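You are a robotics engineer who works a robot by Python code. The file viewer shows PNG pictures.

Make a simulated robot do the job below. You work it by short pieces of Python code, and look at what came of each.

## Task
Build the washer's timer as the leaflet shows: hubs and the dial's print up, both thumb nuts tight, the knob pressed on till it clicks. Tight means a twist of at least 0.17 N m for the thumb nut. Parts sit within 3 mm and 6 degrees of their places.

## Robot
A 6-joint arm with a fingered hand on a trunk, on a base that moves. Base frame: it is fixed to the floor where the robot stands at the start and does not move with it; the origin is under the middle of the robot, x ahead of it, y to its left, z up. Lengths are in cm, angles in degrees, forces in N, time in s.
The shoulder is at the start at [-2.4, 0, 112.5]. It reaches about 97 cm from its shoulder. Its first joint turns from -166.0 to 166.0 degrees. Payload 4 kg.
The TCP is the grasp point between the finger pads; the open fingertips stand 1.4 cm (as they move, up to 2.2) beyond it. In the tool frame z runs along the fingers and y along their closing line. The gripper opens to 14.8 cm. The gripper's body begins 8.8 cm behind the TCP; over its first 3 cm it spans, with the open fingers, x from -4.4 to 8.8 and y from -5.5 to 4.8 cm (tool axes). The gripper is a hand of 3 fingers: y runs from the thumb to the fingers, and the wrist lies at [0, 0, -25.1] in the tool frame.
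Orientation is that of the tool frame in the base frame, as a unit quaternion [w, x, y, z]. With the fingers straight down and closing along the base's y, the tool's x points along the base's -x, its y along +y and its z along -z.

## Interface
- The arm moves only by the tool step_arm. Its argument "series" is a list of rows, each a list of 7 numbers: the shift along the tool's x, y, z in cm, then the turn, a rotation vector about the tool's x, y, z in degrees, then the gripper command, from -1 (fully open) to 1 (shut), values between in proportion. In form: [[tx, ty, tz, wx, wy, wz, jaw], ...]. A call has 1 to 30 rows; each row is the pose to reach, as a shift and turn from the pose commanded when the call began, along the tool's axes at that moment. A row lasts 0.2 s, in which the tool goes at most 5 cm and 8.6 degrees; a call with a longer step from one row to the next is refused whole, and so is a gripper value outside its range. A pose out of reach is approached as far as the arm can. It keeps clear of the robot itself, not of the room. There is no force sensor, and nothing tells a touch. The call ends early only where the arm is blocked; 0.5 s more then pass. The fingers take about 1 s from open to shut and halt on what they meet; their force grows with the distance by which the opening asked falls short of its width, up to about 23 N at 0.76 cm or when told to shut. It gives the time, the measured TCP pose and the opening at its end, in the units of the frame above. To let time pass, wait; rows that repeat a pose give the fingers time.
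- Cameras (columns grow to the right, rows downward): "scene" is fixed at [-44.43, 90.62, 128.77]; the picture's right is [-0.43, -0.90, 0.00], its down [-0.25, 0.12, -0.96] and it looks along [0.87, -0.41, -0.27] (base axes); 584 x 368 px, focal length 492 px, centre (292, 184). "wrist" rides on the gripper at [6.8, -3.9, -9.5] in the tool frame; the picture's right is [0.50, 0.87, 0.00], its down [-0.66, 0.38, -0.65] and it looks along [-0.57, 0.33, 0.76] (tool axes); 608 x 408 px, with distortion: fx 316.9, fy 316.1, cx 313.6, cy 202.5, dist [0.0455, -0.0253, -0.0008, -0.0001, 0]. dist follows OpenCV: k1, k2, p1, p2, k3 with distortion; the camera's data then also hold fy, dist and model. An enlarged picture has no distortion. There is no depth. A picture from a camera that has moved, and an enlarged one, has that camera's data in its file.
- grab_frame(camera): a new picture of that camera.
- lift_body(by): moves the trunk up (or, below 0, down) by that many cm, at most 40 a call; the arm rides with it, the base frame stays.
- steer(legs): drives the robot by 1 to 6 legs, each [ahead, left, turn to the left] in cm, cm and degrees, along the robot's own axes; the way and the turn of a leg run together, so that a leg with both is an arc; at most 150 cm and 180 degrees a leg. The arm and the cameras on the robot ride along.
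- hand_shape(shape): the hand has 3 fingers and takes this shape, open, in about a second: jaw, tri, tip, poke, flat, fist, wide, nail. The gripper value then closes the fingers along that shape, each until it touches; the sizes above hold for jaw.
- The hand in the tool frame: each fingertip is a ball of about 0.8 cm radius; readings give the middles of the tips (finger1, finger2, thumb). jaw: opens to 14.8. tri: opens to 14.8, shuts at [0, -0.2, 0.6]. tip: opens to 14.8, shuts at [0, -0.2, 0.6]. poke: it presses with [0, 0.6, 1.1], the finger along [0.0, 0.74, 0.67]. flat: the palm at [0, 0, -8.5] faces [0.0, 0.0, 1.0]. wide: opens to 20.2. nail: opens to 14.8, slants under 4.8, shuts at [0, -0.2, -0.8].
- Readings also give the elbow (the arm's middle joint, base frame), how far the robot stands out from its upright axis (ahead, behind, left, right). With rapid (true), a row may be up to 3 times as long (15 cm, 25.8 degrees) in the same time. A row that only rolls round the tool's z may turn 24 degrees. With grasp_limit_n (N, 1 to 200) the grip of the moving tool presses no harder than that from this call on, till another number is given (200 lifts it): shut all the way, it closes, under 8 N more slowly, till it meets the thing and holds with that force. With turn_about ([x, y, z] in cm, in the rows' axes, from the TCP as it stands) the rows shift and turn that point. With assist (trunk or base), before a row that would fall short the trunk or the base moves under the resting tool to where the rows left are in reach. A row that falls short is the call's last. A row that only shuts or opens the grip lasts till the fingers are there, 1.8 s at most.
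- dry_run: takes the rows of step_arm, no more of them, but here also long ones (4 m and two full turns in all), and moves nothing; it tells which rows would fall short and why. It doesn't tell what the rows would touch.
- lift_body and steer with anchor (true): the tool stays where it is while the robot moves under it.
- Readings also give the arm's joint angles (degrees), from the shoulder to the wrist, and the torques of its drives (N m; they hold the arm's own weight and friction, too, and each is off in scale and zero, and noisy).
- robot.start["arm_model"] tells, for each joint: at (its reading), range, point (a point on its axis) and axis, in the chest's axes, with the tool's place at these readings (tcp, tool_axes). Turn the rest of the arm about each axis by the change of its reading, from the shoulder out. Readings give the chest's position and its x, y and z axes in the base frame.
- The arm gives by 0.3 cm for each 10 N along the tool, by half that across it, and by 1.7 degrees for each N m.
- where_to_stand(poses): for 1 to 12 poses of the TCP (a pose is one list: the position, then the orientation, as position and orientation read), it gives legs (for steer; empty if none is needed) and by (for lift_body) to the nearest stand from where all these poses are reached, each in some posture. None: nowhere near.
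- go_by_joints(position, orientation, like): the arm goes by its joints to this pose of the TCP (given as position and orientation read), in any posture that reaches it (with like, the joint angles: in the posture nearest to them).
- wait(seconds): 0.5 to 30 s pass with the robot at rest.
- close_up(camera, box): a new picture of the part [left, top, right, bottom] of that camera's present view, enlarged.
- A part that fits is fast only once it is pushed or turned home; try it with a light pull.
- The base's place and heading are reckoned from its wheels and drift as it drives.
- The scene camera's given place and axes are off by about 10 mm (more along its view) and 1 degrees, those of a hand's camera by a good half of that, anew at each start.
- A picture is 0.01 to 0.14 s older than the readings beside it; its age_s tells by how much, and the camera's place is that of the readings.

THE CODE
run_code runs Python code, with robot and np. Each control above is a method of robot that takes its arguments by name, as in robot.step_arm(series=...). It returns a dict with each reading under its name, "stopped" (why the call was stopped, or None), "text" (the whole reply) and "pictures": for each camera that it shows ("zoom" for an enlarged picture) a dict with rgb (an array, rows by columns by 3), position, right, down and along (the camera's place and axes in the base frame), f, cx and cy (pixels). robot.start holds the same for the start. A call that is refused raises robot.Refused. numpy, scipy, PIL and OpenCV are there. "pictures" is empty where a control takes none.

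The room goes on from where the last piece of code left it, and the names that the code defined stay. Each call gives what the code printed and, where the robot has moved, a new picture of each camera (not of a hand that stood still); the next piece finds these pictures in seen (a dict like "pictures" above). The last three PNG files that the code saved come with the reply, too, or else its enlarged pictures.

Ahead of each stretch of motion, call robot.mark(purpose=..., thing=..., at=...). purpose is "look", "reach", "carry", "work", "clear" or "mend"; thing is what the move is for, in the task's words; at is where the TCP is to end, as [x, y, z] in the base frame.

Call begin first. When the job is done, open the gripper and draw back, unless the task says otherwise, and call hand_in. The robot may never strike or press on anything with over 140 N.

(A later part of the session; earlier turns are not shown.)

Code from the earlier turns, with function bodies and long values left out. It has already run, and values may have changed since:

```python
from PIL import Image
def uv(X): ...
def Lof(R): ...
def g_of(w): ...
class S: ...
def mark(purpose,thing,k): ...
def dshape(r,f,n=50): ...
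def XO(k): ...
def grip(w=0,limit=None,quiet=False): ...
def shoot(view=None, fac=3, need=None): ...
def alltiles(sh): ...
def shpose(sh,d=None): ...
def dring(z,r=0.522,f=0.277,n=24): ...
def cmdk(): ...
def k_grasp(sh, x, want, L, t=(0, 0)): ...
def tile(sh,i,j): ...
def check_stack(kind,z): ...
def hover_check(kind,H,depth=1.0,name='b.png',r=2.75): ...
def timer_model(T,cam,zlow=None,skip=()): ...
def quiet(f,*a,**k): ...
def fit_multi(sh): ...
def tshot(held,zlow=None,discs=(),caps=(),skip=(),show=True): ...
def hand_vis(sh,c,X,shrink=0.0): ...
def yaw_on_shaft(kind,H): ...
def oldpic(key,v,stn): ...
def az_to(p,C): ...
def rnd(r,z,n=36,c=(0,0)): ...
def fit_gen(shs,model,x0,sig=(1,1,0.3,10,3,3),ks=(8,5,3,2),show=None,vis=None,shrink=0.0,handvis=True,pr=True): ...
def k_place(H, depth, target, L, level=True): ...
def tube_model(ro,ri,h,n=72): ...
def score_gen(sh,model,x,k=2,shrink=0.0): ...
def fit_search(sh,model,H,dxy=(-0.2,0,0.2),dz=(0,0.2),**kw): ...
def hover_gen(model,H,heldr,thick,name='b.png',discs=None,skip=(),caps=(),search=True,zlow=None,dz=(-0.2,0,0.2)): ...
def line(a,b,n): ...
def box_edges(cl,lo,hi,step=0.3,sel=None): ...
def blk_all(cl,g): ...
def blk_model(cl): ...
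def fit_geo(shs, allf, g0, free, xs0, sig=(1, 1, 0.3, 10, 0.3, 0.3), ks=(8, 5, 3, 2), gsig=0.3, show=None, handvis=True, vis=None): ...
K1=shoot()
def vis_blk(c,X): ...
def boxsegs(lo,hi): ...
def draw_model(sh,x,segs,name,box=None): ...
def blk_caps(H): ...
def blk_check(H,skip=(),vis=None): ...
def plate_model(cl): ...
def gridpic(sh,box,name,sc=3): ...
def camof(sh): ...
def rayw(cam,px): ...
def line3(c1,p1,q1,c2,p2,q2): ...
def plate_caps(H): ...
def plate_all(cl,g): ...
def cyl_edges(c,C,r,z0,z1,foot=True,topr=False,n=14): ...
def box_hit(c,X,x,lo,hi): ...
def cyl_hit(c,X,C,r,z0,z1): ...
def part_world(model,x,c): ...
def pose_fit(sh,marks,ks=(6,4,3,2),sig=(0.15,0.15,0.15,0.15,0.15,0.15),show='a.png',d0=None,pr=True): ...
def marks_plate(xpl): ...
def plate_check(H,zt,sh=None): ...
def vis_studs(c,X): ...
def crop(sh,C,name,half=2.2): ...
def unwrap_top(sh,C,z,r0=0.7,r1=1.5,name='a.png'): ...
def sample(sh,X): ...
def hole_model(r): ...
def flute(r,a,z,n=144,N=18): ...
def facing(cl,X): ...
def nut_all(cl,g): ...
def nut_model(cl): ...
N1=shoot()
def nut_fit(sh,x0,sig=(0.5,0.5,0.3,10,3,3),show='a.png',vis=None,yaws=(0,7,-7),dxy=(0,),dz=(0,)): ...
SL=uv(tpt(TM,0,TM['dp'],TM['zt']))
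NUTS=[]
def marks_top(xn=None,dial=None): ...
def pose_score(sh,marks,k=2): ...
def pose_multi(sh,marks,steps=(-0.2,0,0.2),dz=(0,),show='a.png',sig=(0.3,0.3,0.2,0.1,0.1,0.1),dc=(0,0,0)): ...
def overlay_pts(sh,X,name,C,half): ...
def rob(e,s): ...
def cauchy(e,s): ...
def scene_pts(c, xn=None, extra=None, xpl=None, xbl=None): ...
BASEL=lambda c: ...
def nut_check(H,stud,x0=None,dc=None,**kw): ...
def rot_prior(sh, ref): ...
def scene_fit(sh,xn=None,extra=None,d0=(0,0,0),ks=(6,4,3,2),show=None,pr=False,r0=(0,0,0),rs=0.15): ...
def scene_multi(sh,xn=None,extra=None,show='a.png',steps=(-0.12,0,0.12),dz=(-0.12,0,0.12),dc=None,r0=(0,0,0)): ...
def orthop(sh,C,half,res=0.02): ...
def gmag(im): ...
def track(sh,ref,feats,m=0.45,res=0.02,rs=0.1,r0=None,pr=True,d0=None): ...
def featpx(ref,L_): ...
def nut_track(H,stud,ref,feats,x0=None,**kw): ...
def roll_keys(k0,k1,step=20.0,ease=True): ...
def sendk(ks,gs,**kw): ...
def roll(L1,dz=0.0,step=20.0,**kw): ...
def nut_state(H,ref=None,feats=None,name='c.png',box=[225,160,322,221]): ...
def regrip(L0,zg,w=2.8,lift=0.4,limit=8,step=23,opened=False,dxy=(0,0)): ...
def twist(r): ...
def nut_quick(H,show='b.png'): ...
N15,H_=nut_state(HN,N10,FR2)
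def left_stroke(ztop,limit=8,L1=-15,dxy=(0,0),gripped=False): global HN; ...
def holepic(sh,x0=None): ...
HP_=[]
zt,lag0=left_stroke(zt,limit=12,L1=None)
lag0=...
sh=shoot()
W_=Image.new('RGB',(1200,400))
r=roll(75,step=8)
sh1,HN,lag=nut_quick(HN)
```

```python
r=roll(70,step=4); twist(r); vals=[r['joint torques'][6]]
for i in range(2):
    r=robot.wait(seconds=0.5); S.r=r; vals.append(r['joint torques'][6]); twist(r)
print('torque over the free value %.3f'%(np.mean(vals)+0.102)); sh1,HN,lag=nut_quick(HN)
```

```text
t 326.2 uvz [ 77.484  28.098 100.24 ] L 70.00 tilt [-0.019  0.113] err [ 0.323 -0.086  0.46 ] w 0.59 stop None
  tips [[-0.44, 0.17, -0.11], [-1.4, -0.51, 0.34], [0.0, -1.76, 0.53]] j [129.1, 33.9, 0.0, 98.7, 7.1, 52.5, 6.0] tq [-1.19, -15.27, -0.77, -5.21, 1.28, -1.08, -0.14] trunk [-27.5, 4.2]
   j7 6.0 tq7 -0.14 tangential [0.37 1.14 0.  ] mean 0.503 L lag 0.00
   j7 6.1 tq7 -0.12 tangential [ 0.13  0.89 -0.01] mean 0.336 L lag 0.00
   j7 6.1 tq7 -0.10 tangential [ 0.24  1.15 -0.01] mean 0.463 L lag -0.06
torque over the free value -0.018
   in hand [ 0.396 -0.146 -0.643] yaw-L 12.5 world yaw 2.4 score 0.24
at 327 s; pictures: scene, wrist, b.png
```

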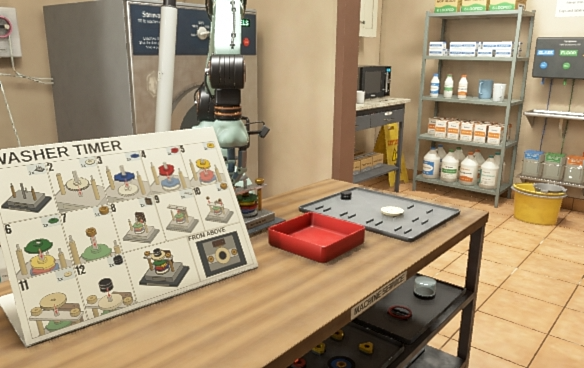

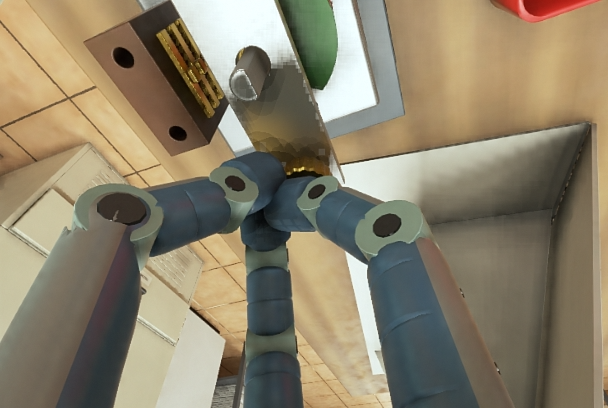

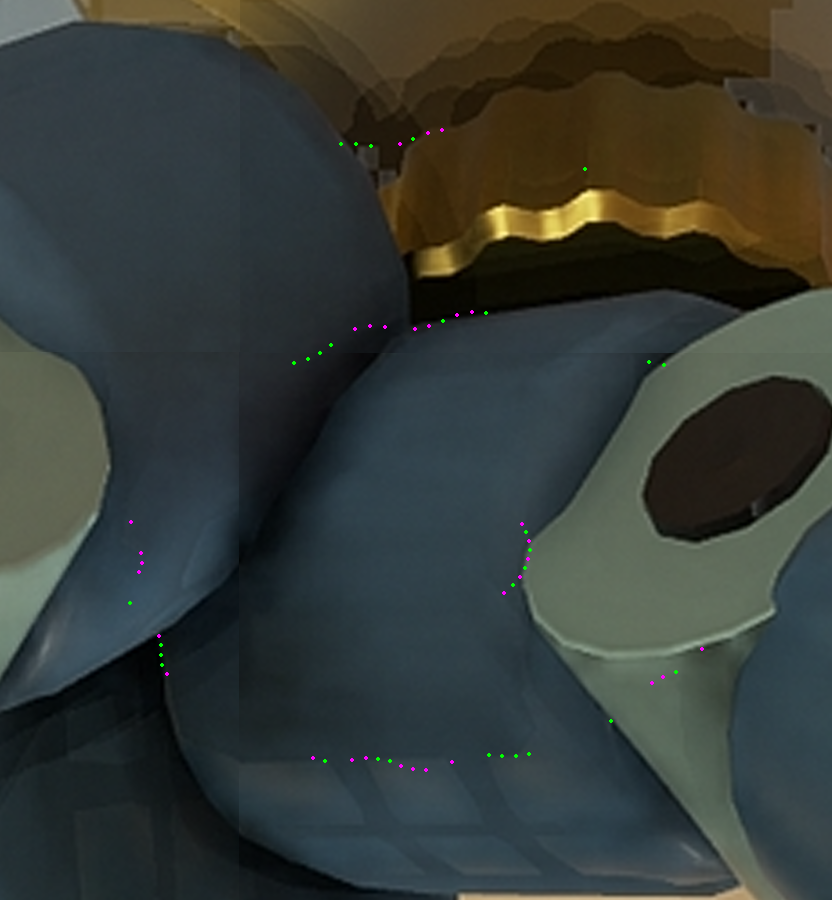

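```python
k0=cmdk(); mark('mend','thumb nut',k0+[0,0,0.7,0,0,0])
ks=[k0+[0,0,0.4,0,0,0],k0+[0,0,0.7,0,0,0],k0+[0,0,0.7,0,0,0],k0+[0,0,0.7,0,0,0]]
r=sendk(ks,[1.0,g_of(2.9),g_of(2.9),g_of(2.9)]); twist(r)
M10=shoot(); alltiles(M10); M10['d']=np.r_[(S.p-shpose(M10,np.zeros(6))[0])*0.5,0,0,0]
y=scene_multi(M10,np.r_[SL[:2],99.62])
x10_,H_=nut_fit(M10,[77.14,28.17,99.63,15,0,0],sig=(0.5,0.5,0.3,10,0.3,0.3),show='b.png',dxy=(-0.1,0.1)); print('world yaw %.1f'%(x10_[3]%20))
```

```text
t 329.0 uvz [ 77.241  28.191 100.45 ] L 69.94 tilt [0.226 0.038] err [ 0.08   0.006 -0.03 ] w 2.92 stop None
  tips [[2.06, 1.11, 0.58], [-1.94, 1.18, 0.64], [-0.02, -2.24, 0.6]] j [129.0, 33.7, 0.0, 98.3, 7.2, 53.1, 6.0] tq [1.7, -19.2, -0.89, -5.3, 0.15, 0.05, -0.11] trunk [-27.5, 4.2]
   j7 6.0 tq7 -0.11 tangential [-0.07 -0.05 -0.02] mean -0.047 L lag -0.06
[127, 117, 117, 116, 115, 113, 106, 103, 103, 101, 98, 78]
d [ 0.151 -0.078 -0.018 -0.106 -0.207 -0.283] plate [-0.028  0.     0.16 ] block [ 0.036 -0.01   0.248] inl 138 / 216 fixed 39 / 50
[0.92, 0.92, 0.92, 0.88, 0.63]
x [77.094 28.155 99.639 11.78  -0.144  0.227] sd [0.006 0.011 0.017 0.292 0.231 0.191] n 224 / 229 med|e| 0.25
in hand [0.128 0.174 0.766] axis [-0.24 -0.09] yaw-L 1.9
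world yaw 11.8
at 329 s; pictures: scene, wrist, a.png, b.png
```

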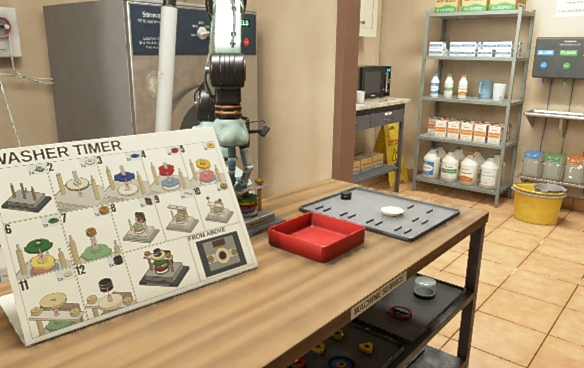

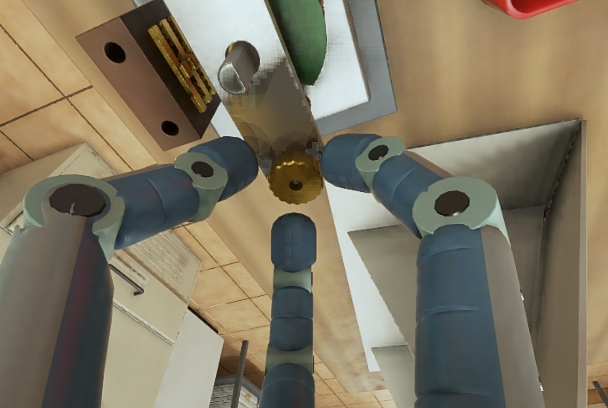

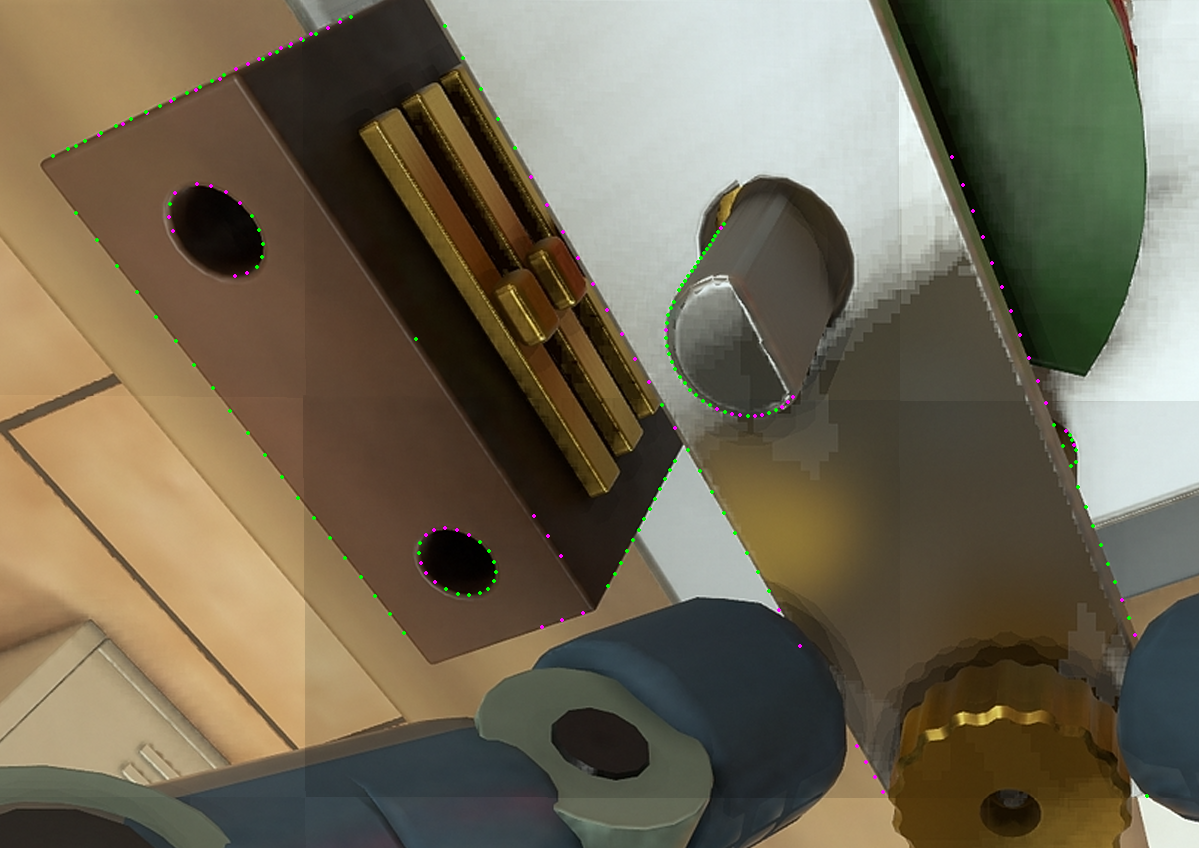

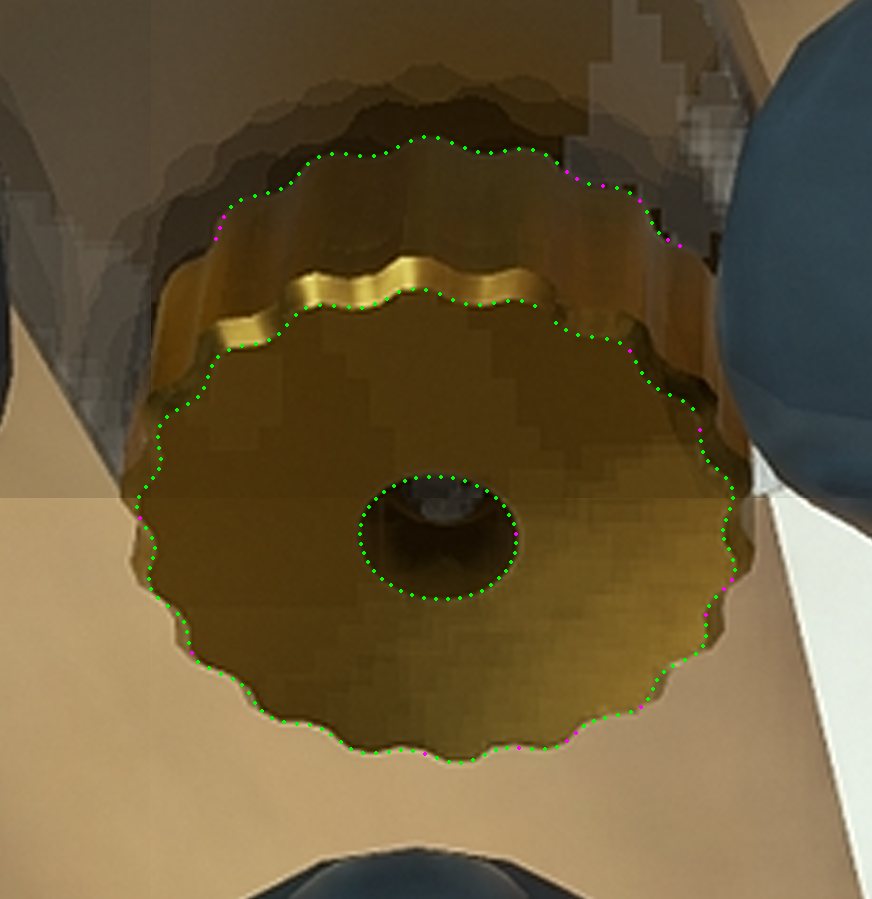

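```python
kg=k_grasp(M10,x10_,[0.03,0,0.1],102); print(kg,cmdk()); k0=cmdk()
kg[:2]=k0[:2]+0.7*(kg[:2]-k0[:2]); kg[2]=99.74
mark('mend','thumb nut',kg)
ks=[k0+(kg-k0)*np.array([s,s,t,s,0,0]) for s,t in[(0.25,0),(0.5,0.25),(0.75,0.65),(1,1)]]
r=sendk(ks,[S.g]*4); sh1,H_,lag=nut_quick((np.array([0.03,0,0.1]),H_[1]))
r=grip(0,limit=16); twist(r); sh1,HN,lag=nut_quick(H_)
r=roll(80,step=8); twist(r); sh1,HN,lag=nut_quick(HN)
```

```text
[ 76.966  28.263  99.812 102.      0.      0.   ] [ 77.161  28.185 100.48   70.      0.      0.   ]
t 330.2 uvz [77.038 28.193 99.69 ] L 102.09 tilt [0.103 0.05 ] err [ 0.014 -0.046 -0.05 ] w 2.92 stop None
  tips [[2.06, 1.11, 0.58], [-1.94, 1.18, 0.64], [-0.02, -2.24, 0.6]] j [128.9, 34.4, 0.0, 98.4, 7.3, 52.2, -26.0] tq [1.93, -19.23, -0.72, -5.36, 0.16, 0.19, -0.15] trunk [-27.5, 4.2]
   in hand [0.002 0.007 0.096] yaw-L 9.8 world yaw 11.9 score 0.87
t 331.1 uvz [77.041 28.171 99.65 ] L 101.93 tilt [0.207 0.099] err [ 0.016 -0.069 -0.09 ] w 1.87 stop None
  tips [[1.44, 0.84, 0.56], [-1.46, 0.83, 0.55], [-0.03, -1.61, 0.52]] j [128.9, 34.4, 0.0, 98.4, 7.3, 52.2, -25.8] tq [1.86, -19.8, -0.89, -5.88, -0.14, -0.11, -0.12] trunk [-27.5, 4.2]
   j7 -25.8 tq7 -0.12 tangential [ 0.01  0.01 -0.03] mean -0.004 L lag -0.07
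   in hand [-0.02   0.012  0.066] yaw-L 10.1 world yaw 12.0 score 0.80
t 332.3 uvz [77.02 28.2  99.67] L 80.21 tilt [ 0.251 -0.053] err [-0.005 -0.039 -0.07 ] w 1.86 stop None
  tips [[1.6, 0.38, 0.48], [-1.21, 1.14, 0.43], [-0.03, -1.61, 0.52]] j [128.9, 34.5, 0.0, 98.4, 7.3, 52.3, -4.2] tq [1.53, -20.04, -1.16, -5.26, 0.26, 0.15, 0.0] trunk [-27.5, 4.2]
   j7 -4.2 tq7 0.00 tangential [-0.47 -0.38 -0.03] mean -0.294 L lag 0.21
   in hand [0.063 0.042 0.017] yaw-L 11.4 world yaw 11.7 score 0.75
at 332 s; pictures: scene, wrist, b.png
```

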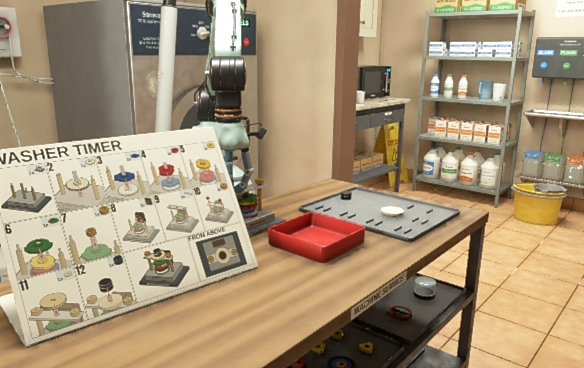

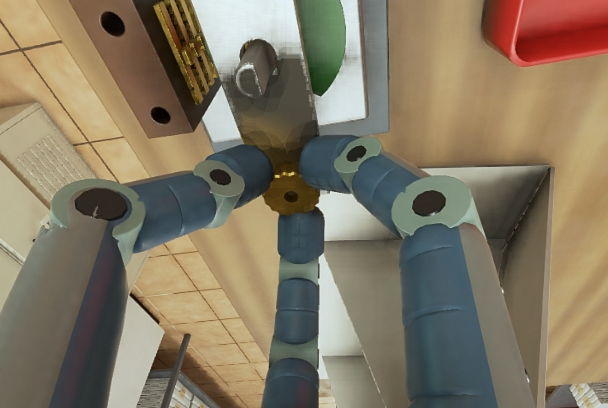

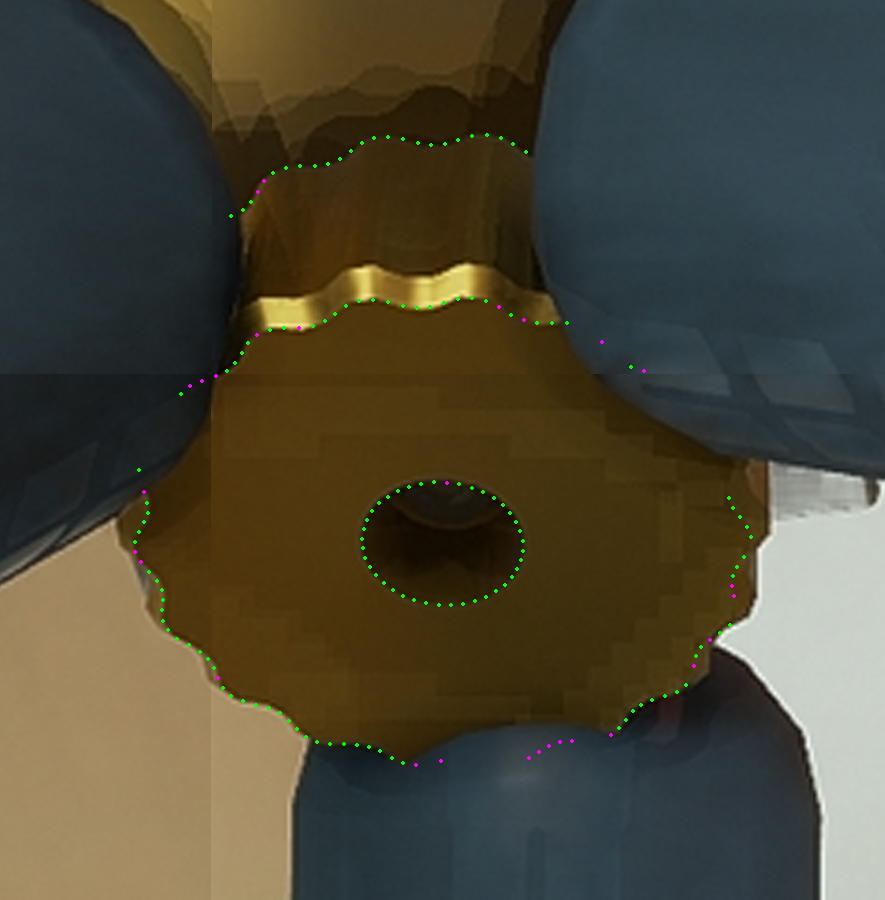

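```python
r=roll(72,step=4); twist(r); sh1,HN,lag=nut_quick(HN)
```

```text
t 333.4 uvz [76.915 28.122 99.67 ] L 72.10 tilt [0.113 0.021] err [-0.109 -0.117 -0.07 ] w 1.84 stop None
  tips [[1.38, 0.39, 0.5], [-1.28, 1.24, 0.63], [-0.03, -1.61, 0.52]] j [128.8, 34.5, 0.0, 98.4, 7.4, 52.2, 3.9] tq [4.28, -20.0, -0.61, -4.97, -0.53, 0.83, 0.04] trunk [-27.5, 4.2]
   j7 3.9 tq7 0.04 tangential [-0.35 -0.43 -0.03] mean -0.272 L lag 0.10
   in hand [-0.135  0.033  0.037] yaw-L 19.0 world yaw 11.3 score 0.73
at 333 s; pictures: scene, wrist, b.png
```

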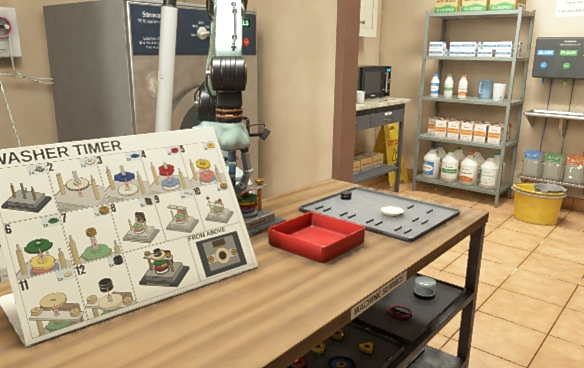

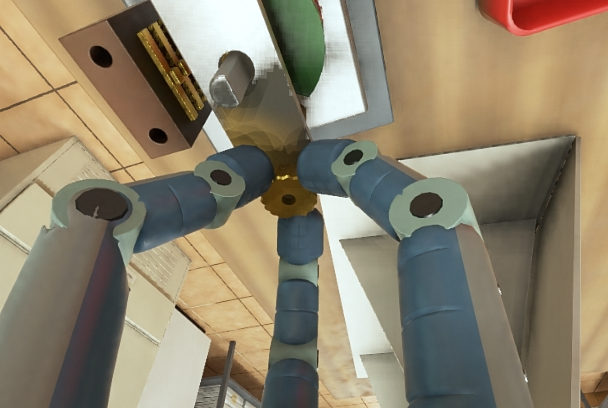

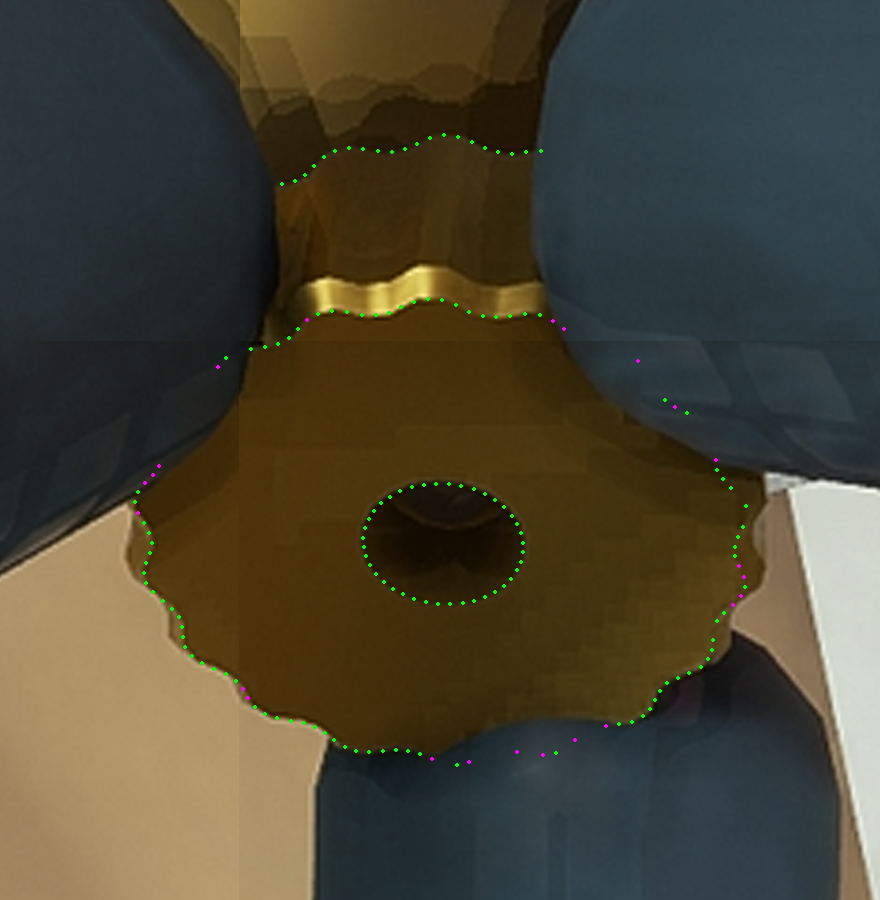

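```python
r=roll(66,step=4); twist(r); sh1,HN,lag=nut_quick(HN)
```

```text
t 334.5 uvz [77.147 28.226 99.64 ] L 66.15 tilt [ 0.371 -0.181] err [ 0.123 -0.013 -0.1  ] w 1.94 stop None
  tips [[-0.25, 1.64, -0.03], [-1.5, 0.34, 0.36], [-0.03, -1.61, 0.52]] j [129.0, 34.6, 0.0, 98.2, 7.5, 52.6, 9.8] tq [0.3, -21.49, -0.8, -5.65, 0.81, -0.04, -0.06] trunk [-27.5, 4.2]
   j7 9.8 tq7 -0.06 tangential [ 1.55  0.46 -0.03] mean 0.657 L lag 0.15
   in hand [-0.029 -0.078  0.051] yaw-L 1.9 world yaw 8.0 score 0.77
at 334 s; pictures: scene, wrist, b.png
```

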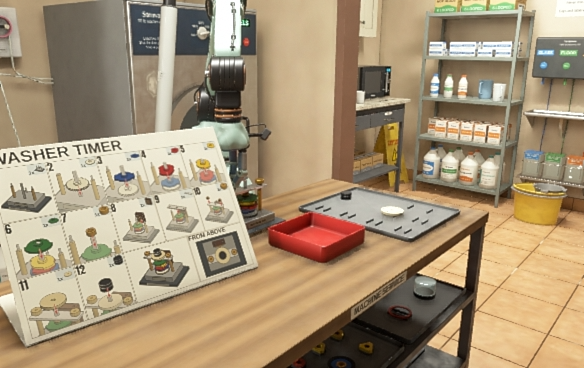

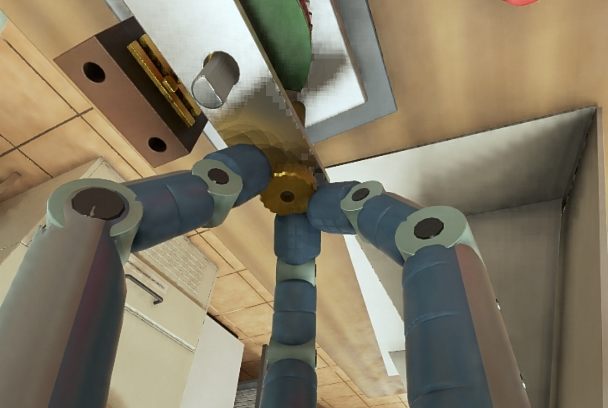

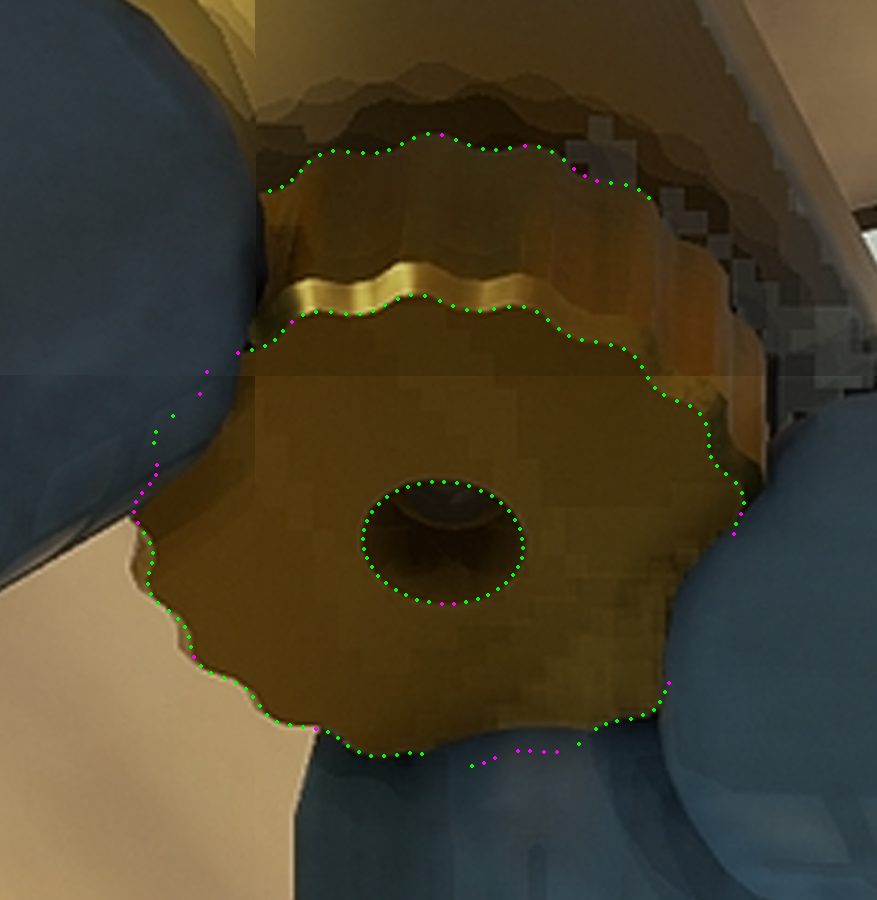

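```python
k0=cmdk(); mark('clear','thumb nut',k0+[0,0,0.7,0,0,0])
ks=[k0+[0,0,0.0,0,0,0],k0+[0,0,0.15,0,0,0],k0+[0,0,0.45,0,0,0],k0+[0,0,0.7,0,0,0]]
r=sendk(ks,[g_of(3.0)]*4); twist(r)
M11=shoot(); alltiles(M11); M11['d']=np.r_[(S.p-shpose(M11,np.zeros(6))[0])*0.5,0,0,0]
x11,H_=nut_fit(M11,[77.14,28.17,99.63,8,0,0],sig=(0.5,0.5,0.3,10,0.3,0.3),show='b.png',dxy=(-0.1,0.1)); print('world yaw %.1f'%(x11[3]%20))
NUTS.append(np.array([77.13,28.15,99.62]))
crop(N1,(55.2,-8.65,89.8),'a.png',4); crop(K1,(55.2,-8.65,89.8),'c.png',4)
```

```text
t 336.4 uvz [ 77.088  28.238 100.51 ] L 65.79 tilt [ 0.257 -0.197] err [ 0.063 -0.001  0.07 ] w 2.88 stop None
  tips [[1.85, 1.23, 0.66], [-1.88, 1.06, 0.6], [-0.04, -2.37, 0.63]] j [129.1, 34.0, 0.0, 97.8, 7.4, 53.6, 10.1] tq [1.86, -19.4, -0.91, -5.64, 0.13, 0.11, -0.09] trunk [-27.5, 4.2]
   j7 10.1 tq7 -0.09 tangential [ 0.14  0.02 -0.04] mean 0.041 L lag -0.21
[0.93, 0.93, 0.48, 0.42, 0.37]
x [76.95  28.323 99.64   9.26   0.124  0.068] sd [0.006 0.01  0.016 0.277 0.212 0.19 ] n 227 / 229 med|e| 0.22
in hand [0.049 0.05  0.822] axis [-0.11 -0.34] yaw-L 3.4
world yaw 9.3
at 336 s; pictures: scene, wrist, b.png, a.png, c.png
```

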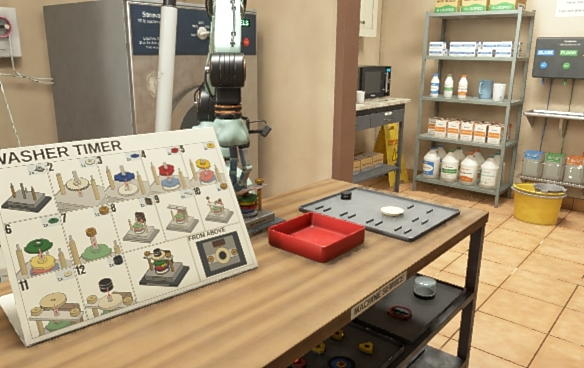

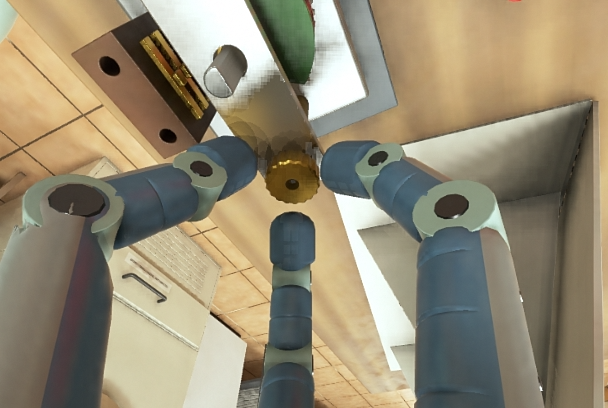

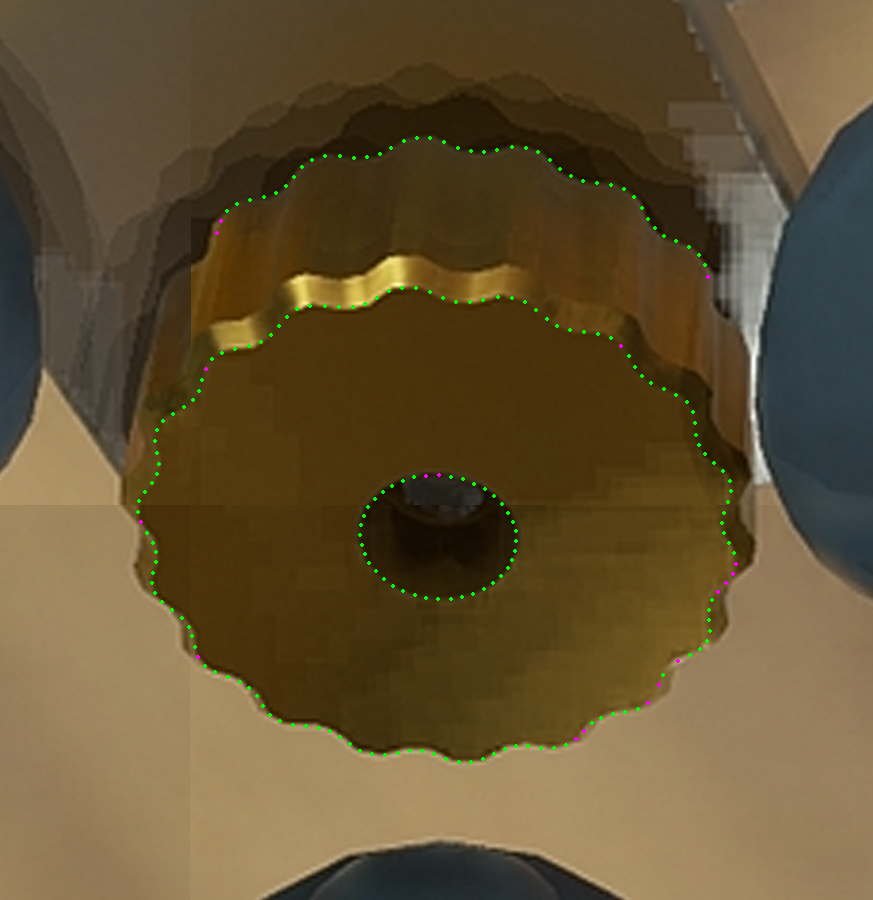

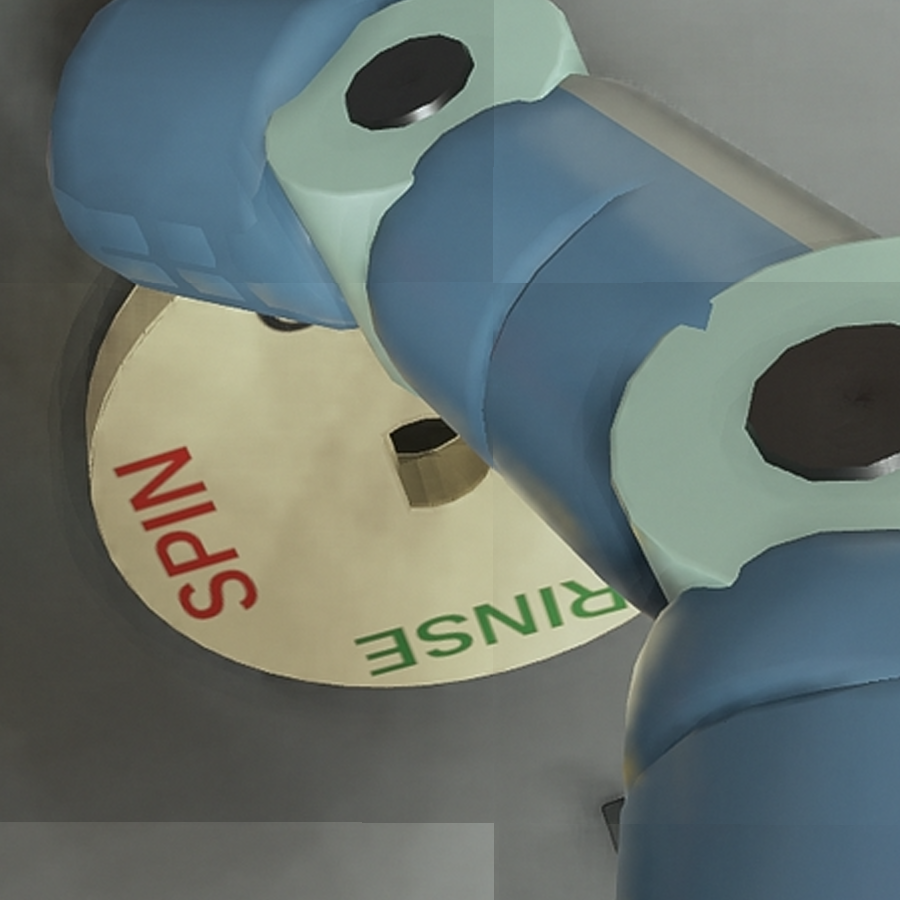

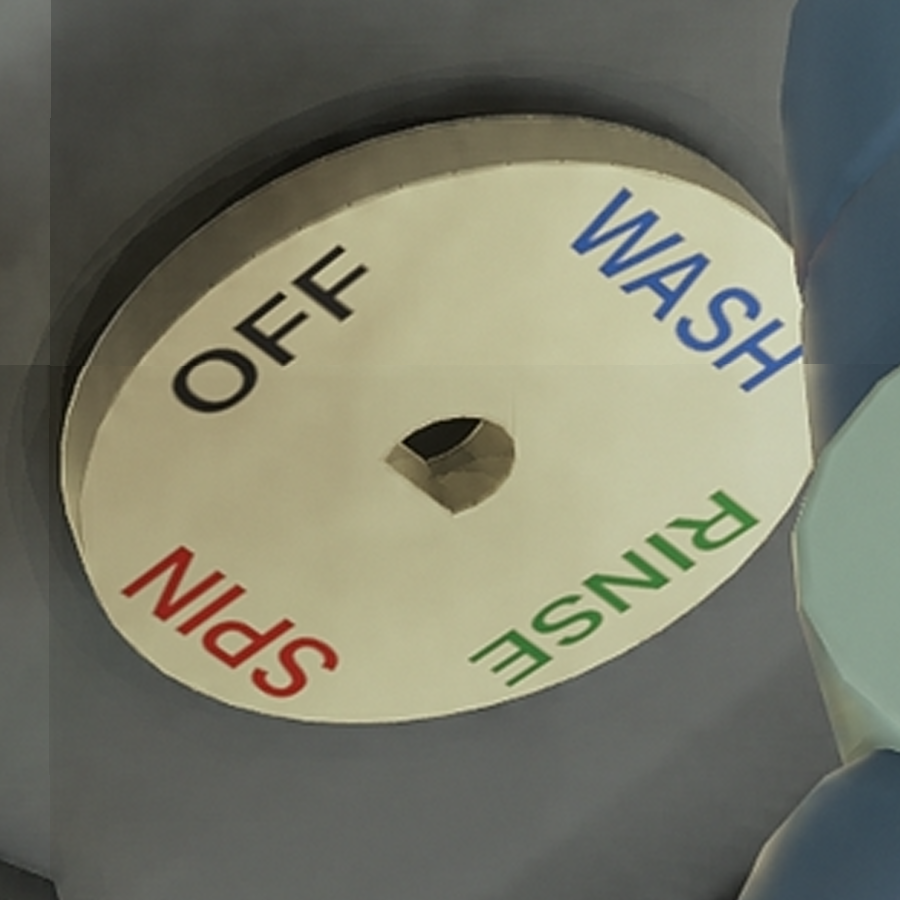

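```python
import inspect
print(cmdk())
```

```text
[ 77.025  28.239 100.44   66.      0.      0.   ]
at 336 s; pictures: none, as the robot has not moved
```

```python
for n in ['K1','N1','M2','M3','Z1']:
    sh=globals()[n]; tp,tR=shpose(sh); print(n,uv(tp).round(2),round(Lof(tR),1),len(sh['tiles']),sh.get('d'))
crop(K1,(55.2,-8.65,90.0),'d1.png',3.6); crop(N1,(55.2,-8.65,90.0),'d2.png',3.6)
Image.fromarray(seen['scene']['rgb']).resize((1168,736)).save('sc.png')
```

```text
K1 [55.73  3.34 97.58] -152.7 16 None
N1 [52.6  -3.22 92.47] -124.2 16 None
M2 [ 71.41 -17.64  90.27] 139.9 16 None
M3 [ 71.51 -17.58  89.94] 139.9 16 None
Z1 [ 61.57 -17.51  91.82] 109.9 16 None
at 336 s; pictures: d1.png, d2.png, sc.png
```

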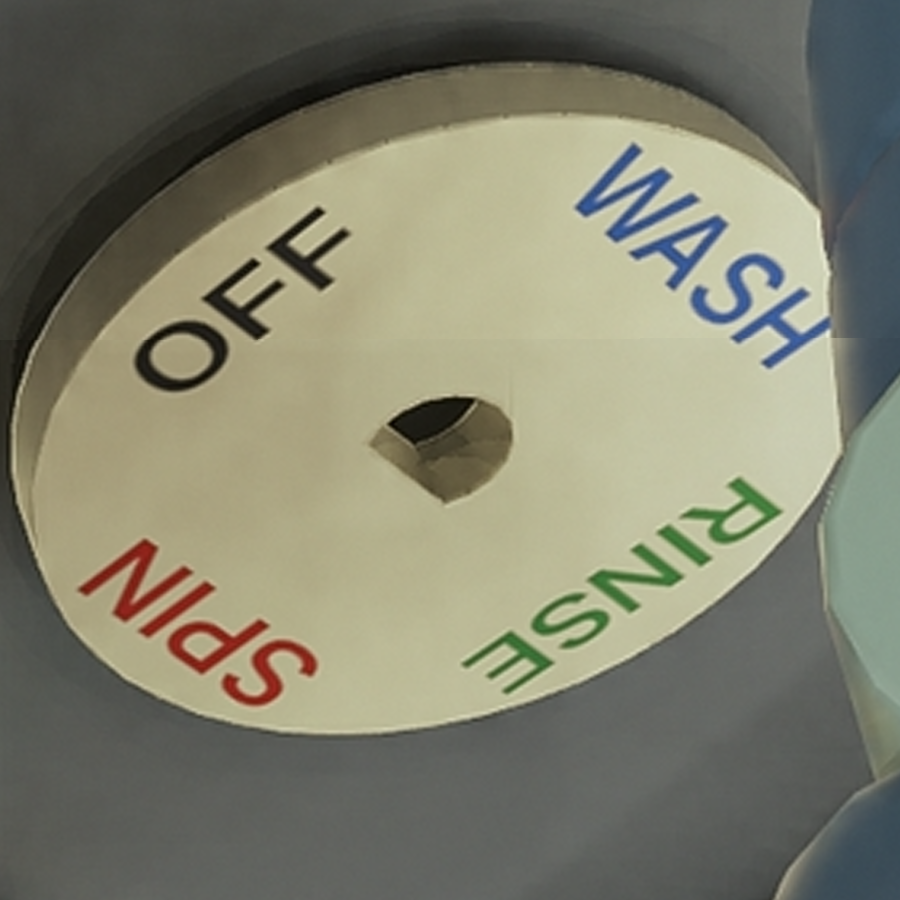

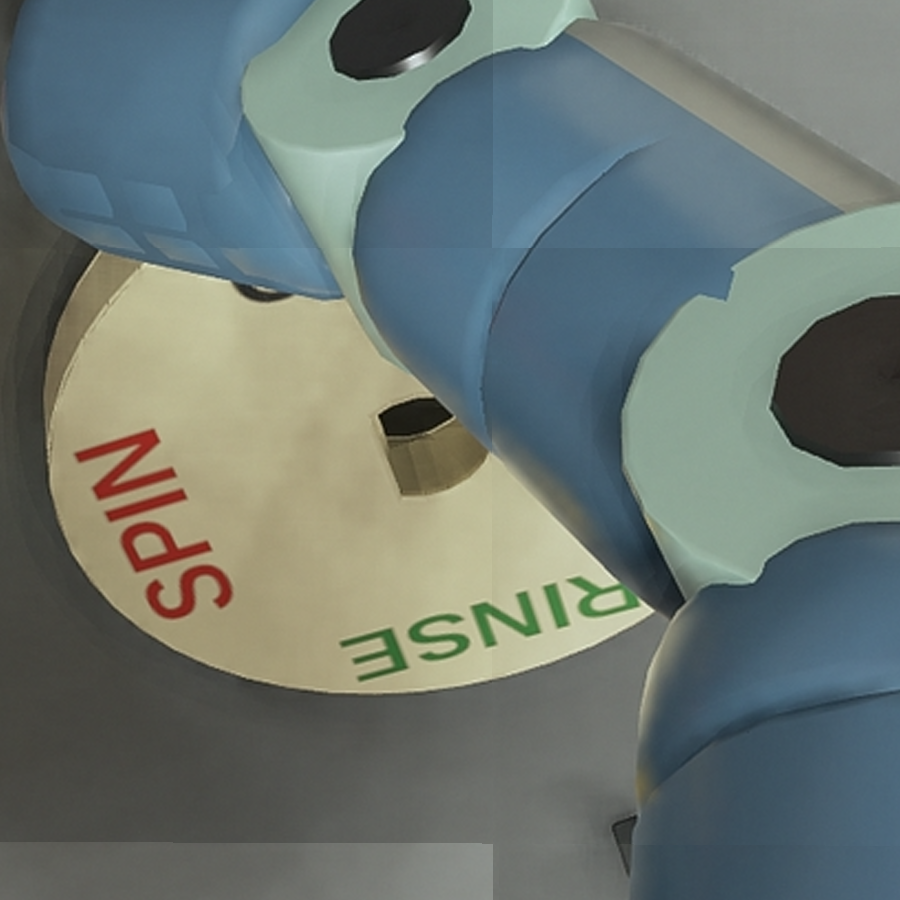

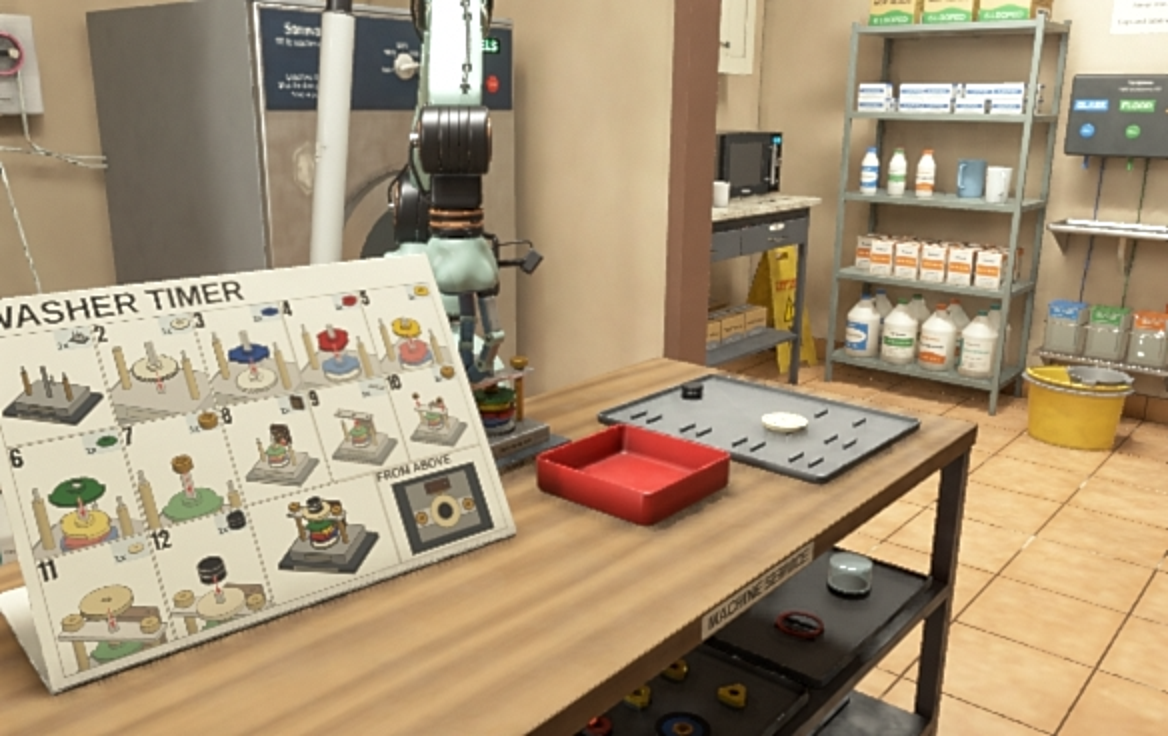

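```python
def dial_all(cl,g):
    X1,T1=rnd(g['r'],0,72); X2,T2=rnd(g['r'],-g['h'],72)
    X3,T3=dring(0,g['ri'],g['f']); X4,T4=dring(-g['h'],g['ri'],g['f'])
    v2=facing(cl,X2)>0.45
    # bottom of the bore is seen only through the top opening
    t=(0-X4[:,2])/(cl[2]-X4[:,2]); P=X4+(cl-X4)*t[:,None]
    s=dshape(g['ri'],g['f'],24)
    sg=np.sign(s[np.argmin(np.abs(np.abs(s[:,0])-g['f'])+np.abs(s[:,1])),0])
    v4=(np.hypot(P[:,0],P[:,1])<g['ri']-0.06)&(sg*P[:,0]<g['f']-0.06)
    return np.vstack([X1,X2,X3,X4]),np.vstack([T1,T2,T3,T4]),np.r_[np.ones(72,bool),v2,np.ones(len(X3),bool),v4]
print(dshape(0.52,0.276,24)[:,:2].round(2).tolist())
g0=dict(r=2.9,h=0.6,ri=0.52,f=0.276)
xs,GD=fit_geo([K1,N1],dial_all,g0,['r','h','ri','f'],[[55.2,-8.65,90.0,169.3,0,0]]*2,sig=(1,1,0.05,10,0.3,0.3),ks=(12,8,5,3,2),show=['d1.png','d2.png'])
z=robot.close_up(camera='scene',box=[15,230,260,345]); Image.fromarray(z['pictures']['zoom']['rgb']).resize((1400,657),Image.BICUBIC).save('lf.png')
```

```text
[[0.23, 0.47], [0.14, 0.5], [0.05, 0.52], [-0.04, 0.52], [-0.13, 0.5], [-0.21, 0.47], [-0.29, 0.43], [-0.37, 0.37], [-0.42, 0.3], [-0.47, 0.22], [-0.5, 0.14], [-0.52, 0.05], [-0.52, -0.05], [-0.5, -0.14], [-0.47, -0.22], [-0.42, -0.3], [-0.37, -0.37], [-0.29, -0.43], [-0.21, -0.47], [-0.13, -0.5], [-0.04, -0.52], [0.05, -0.52], [0.14, -0.5], [0.23, -0.47], [0.28, -0.37], [0.28, -0.31], [0.28, -0.24], [0.28, -0.17], [0.28, -0.1], [0.28, -0.03], [0.28, 0.03], [0.28, 0.1], [0.28, 0.17], [0.28, 0.24], [0.28, 0.31], [0.28, 0.37]]
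[[ 55.153  -8.574  90.019 149.371  -0.009   0.066]
 [ 54.995  -8.591  89.905 168.216  -0.193   0.32 ]]
{'r': (np.float64(2.876), np.float64(0.015)), 'h': (np.float64(0.686), np.float64(0.011)), 'ri': (np.float64(0.512), np.float64(0.007)), 'f': (np.float64(0.252), np.float64(0.016))}
at 336 s; pictures: d1.png, d2.png, lf.png
```

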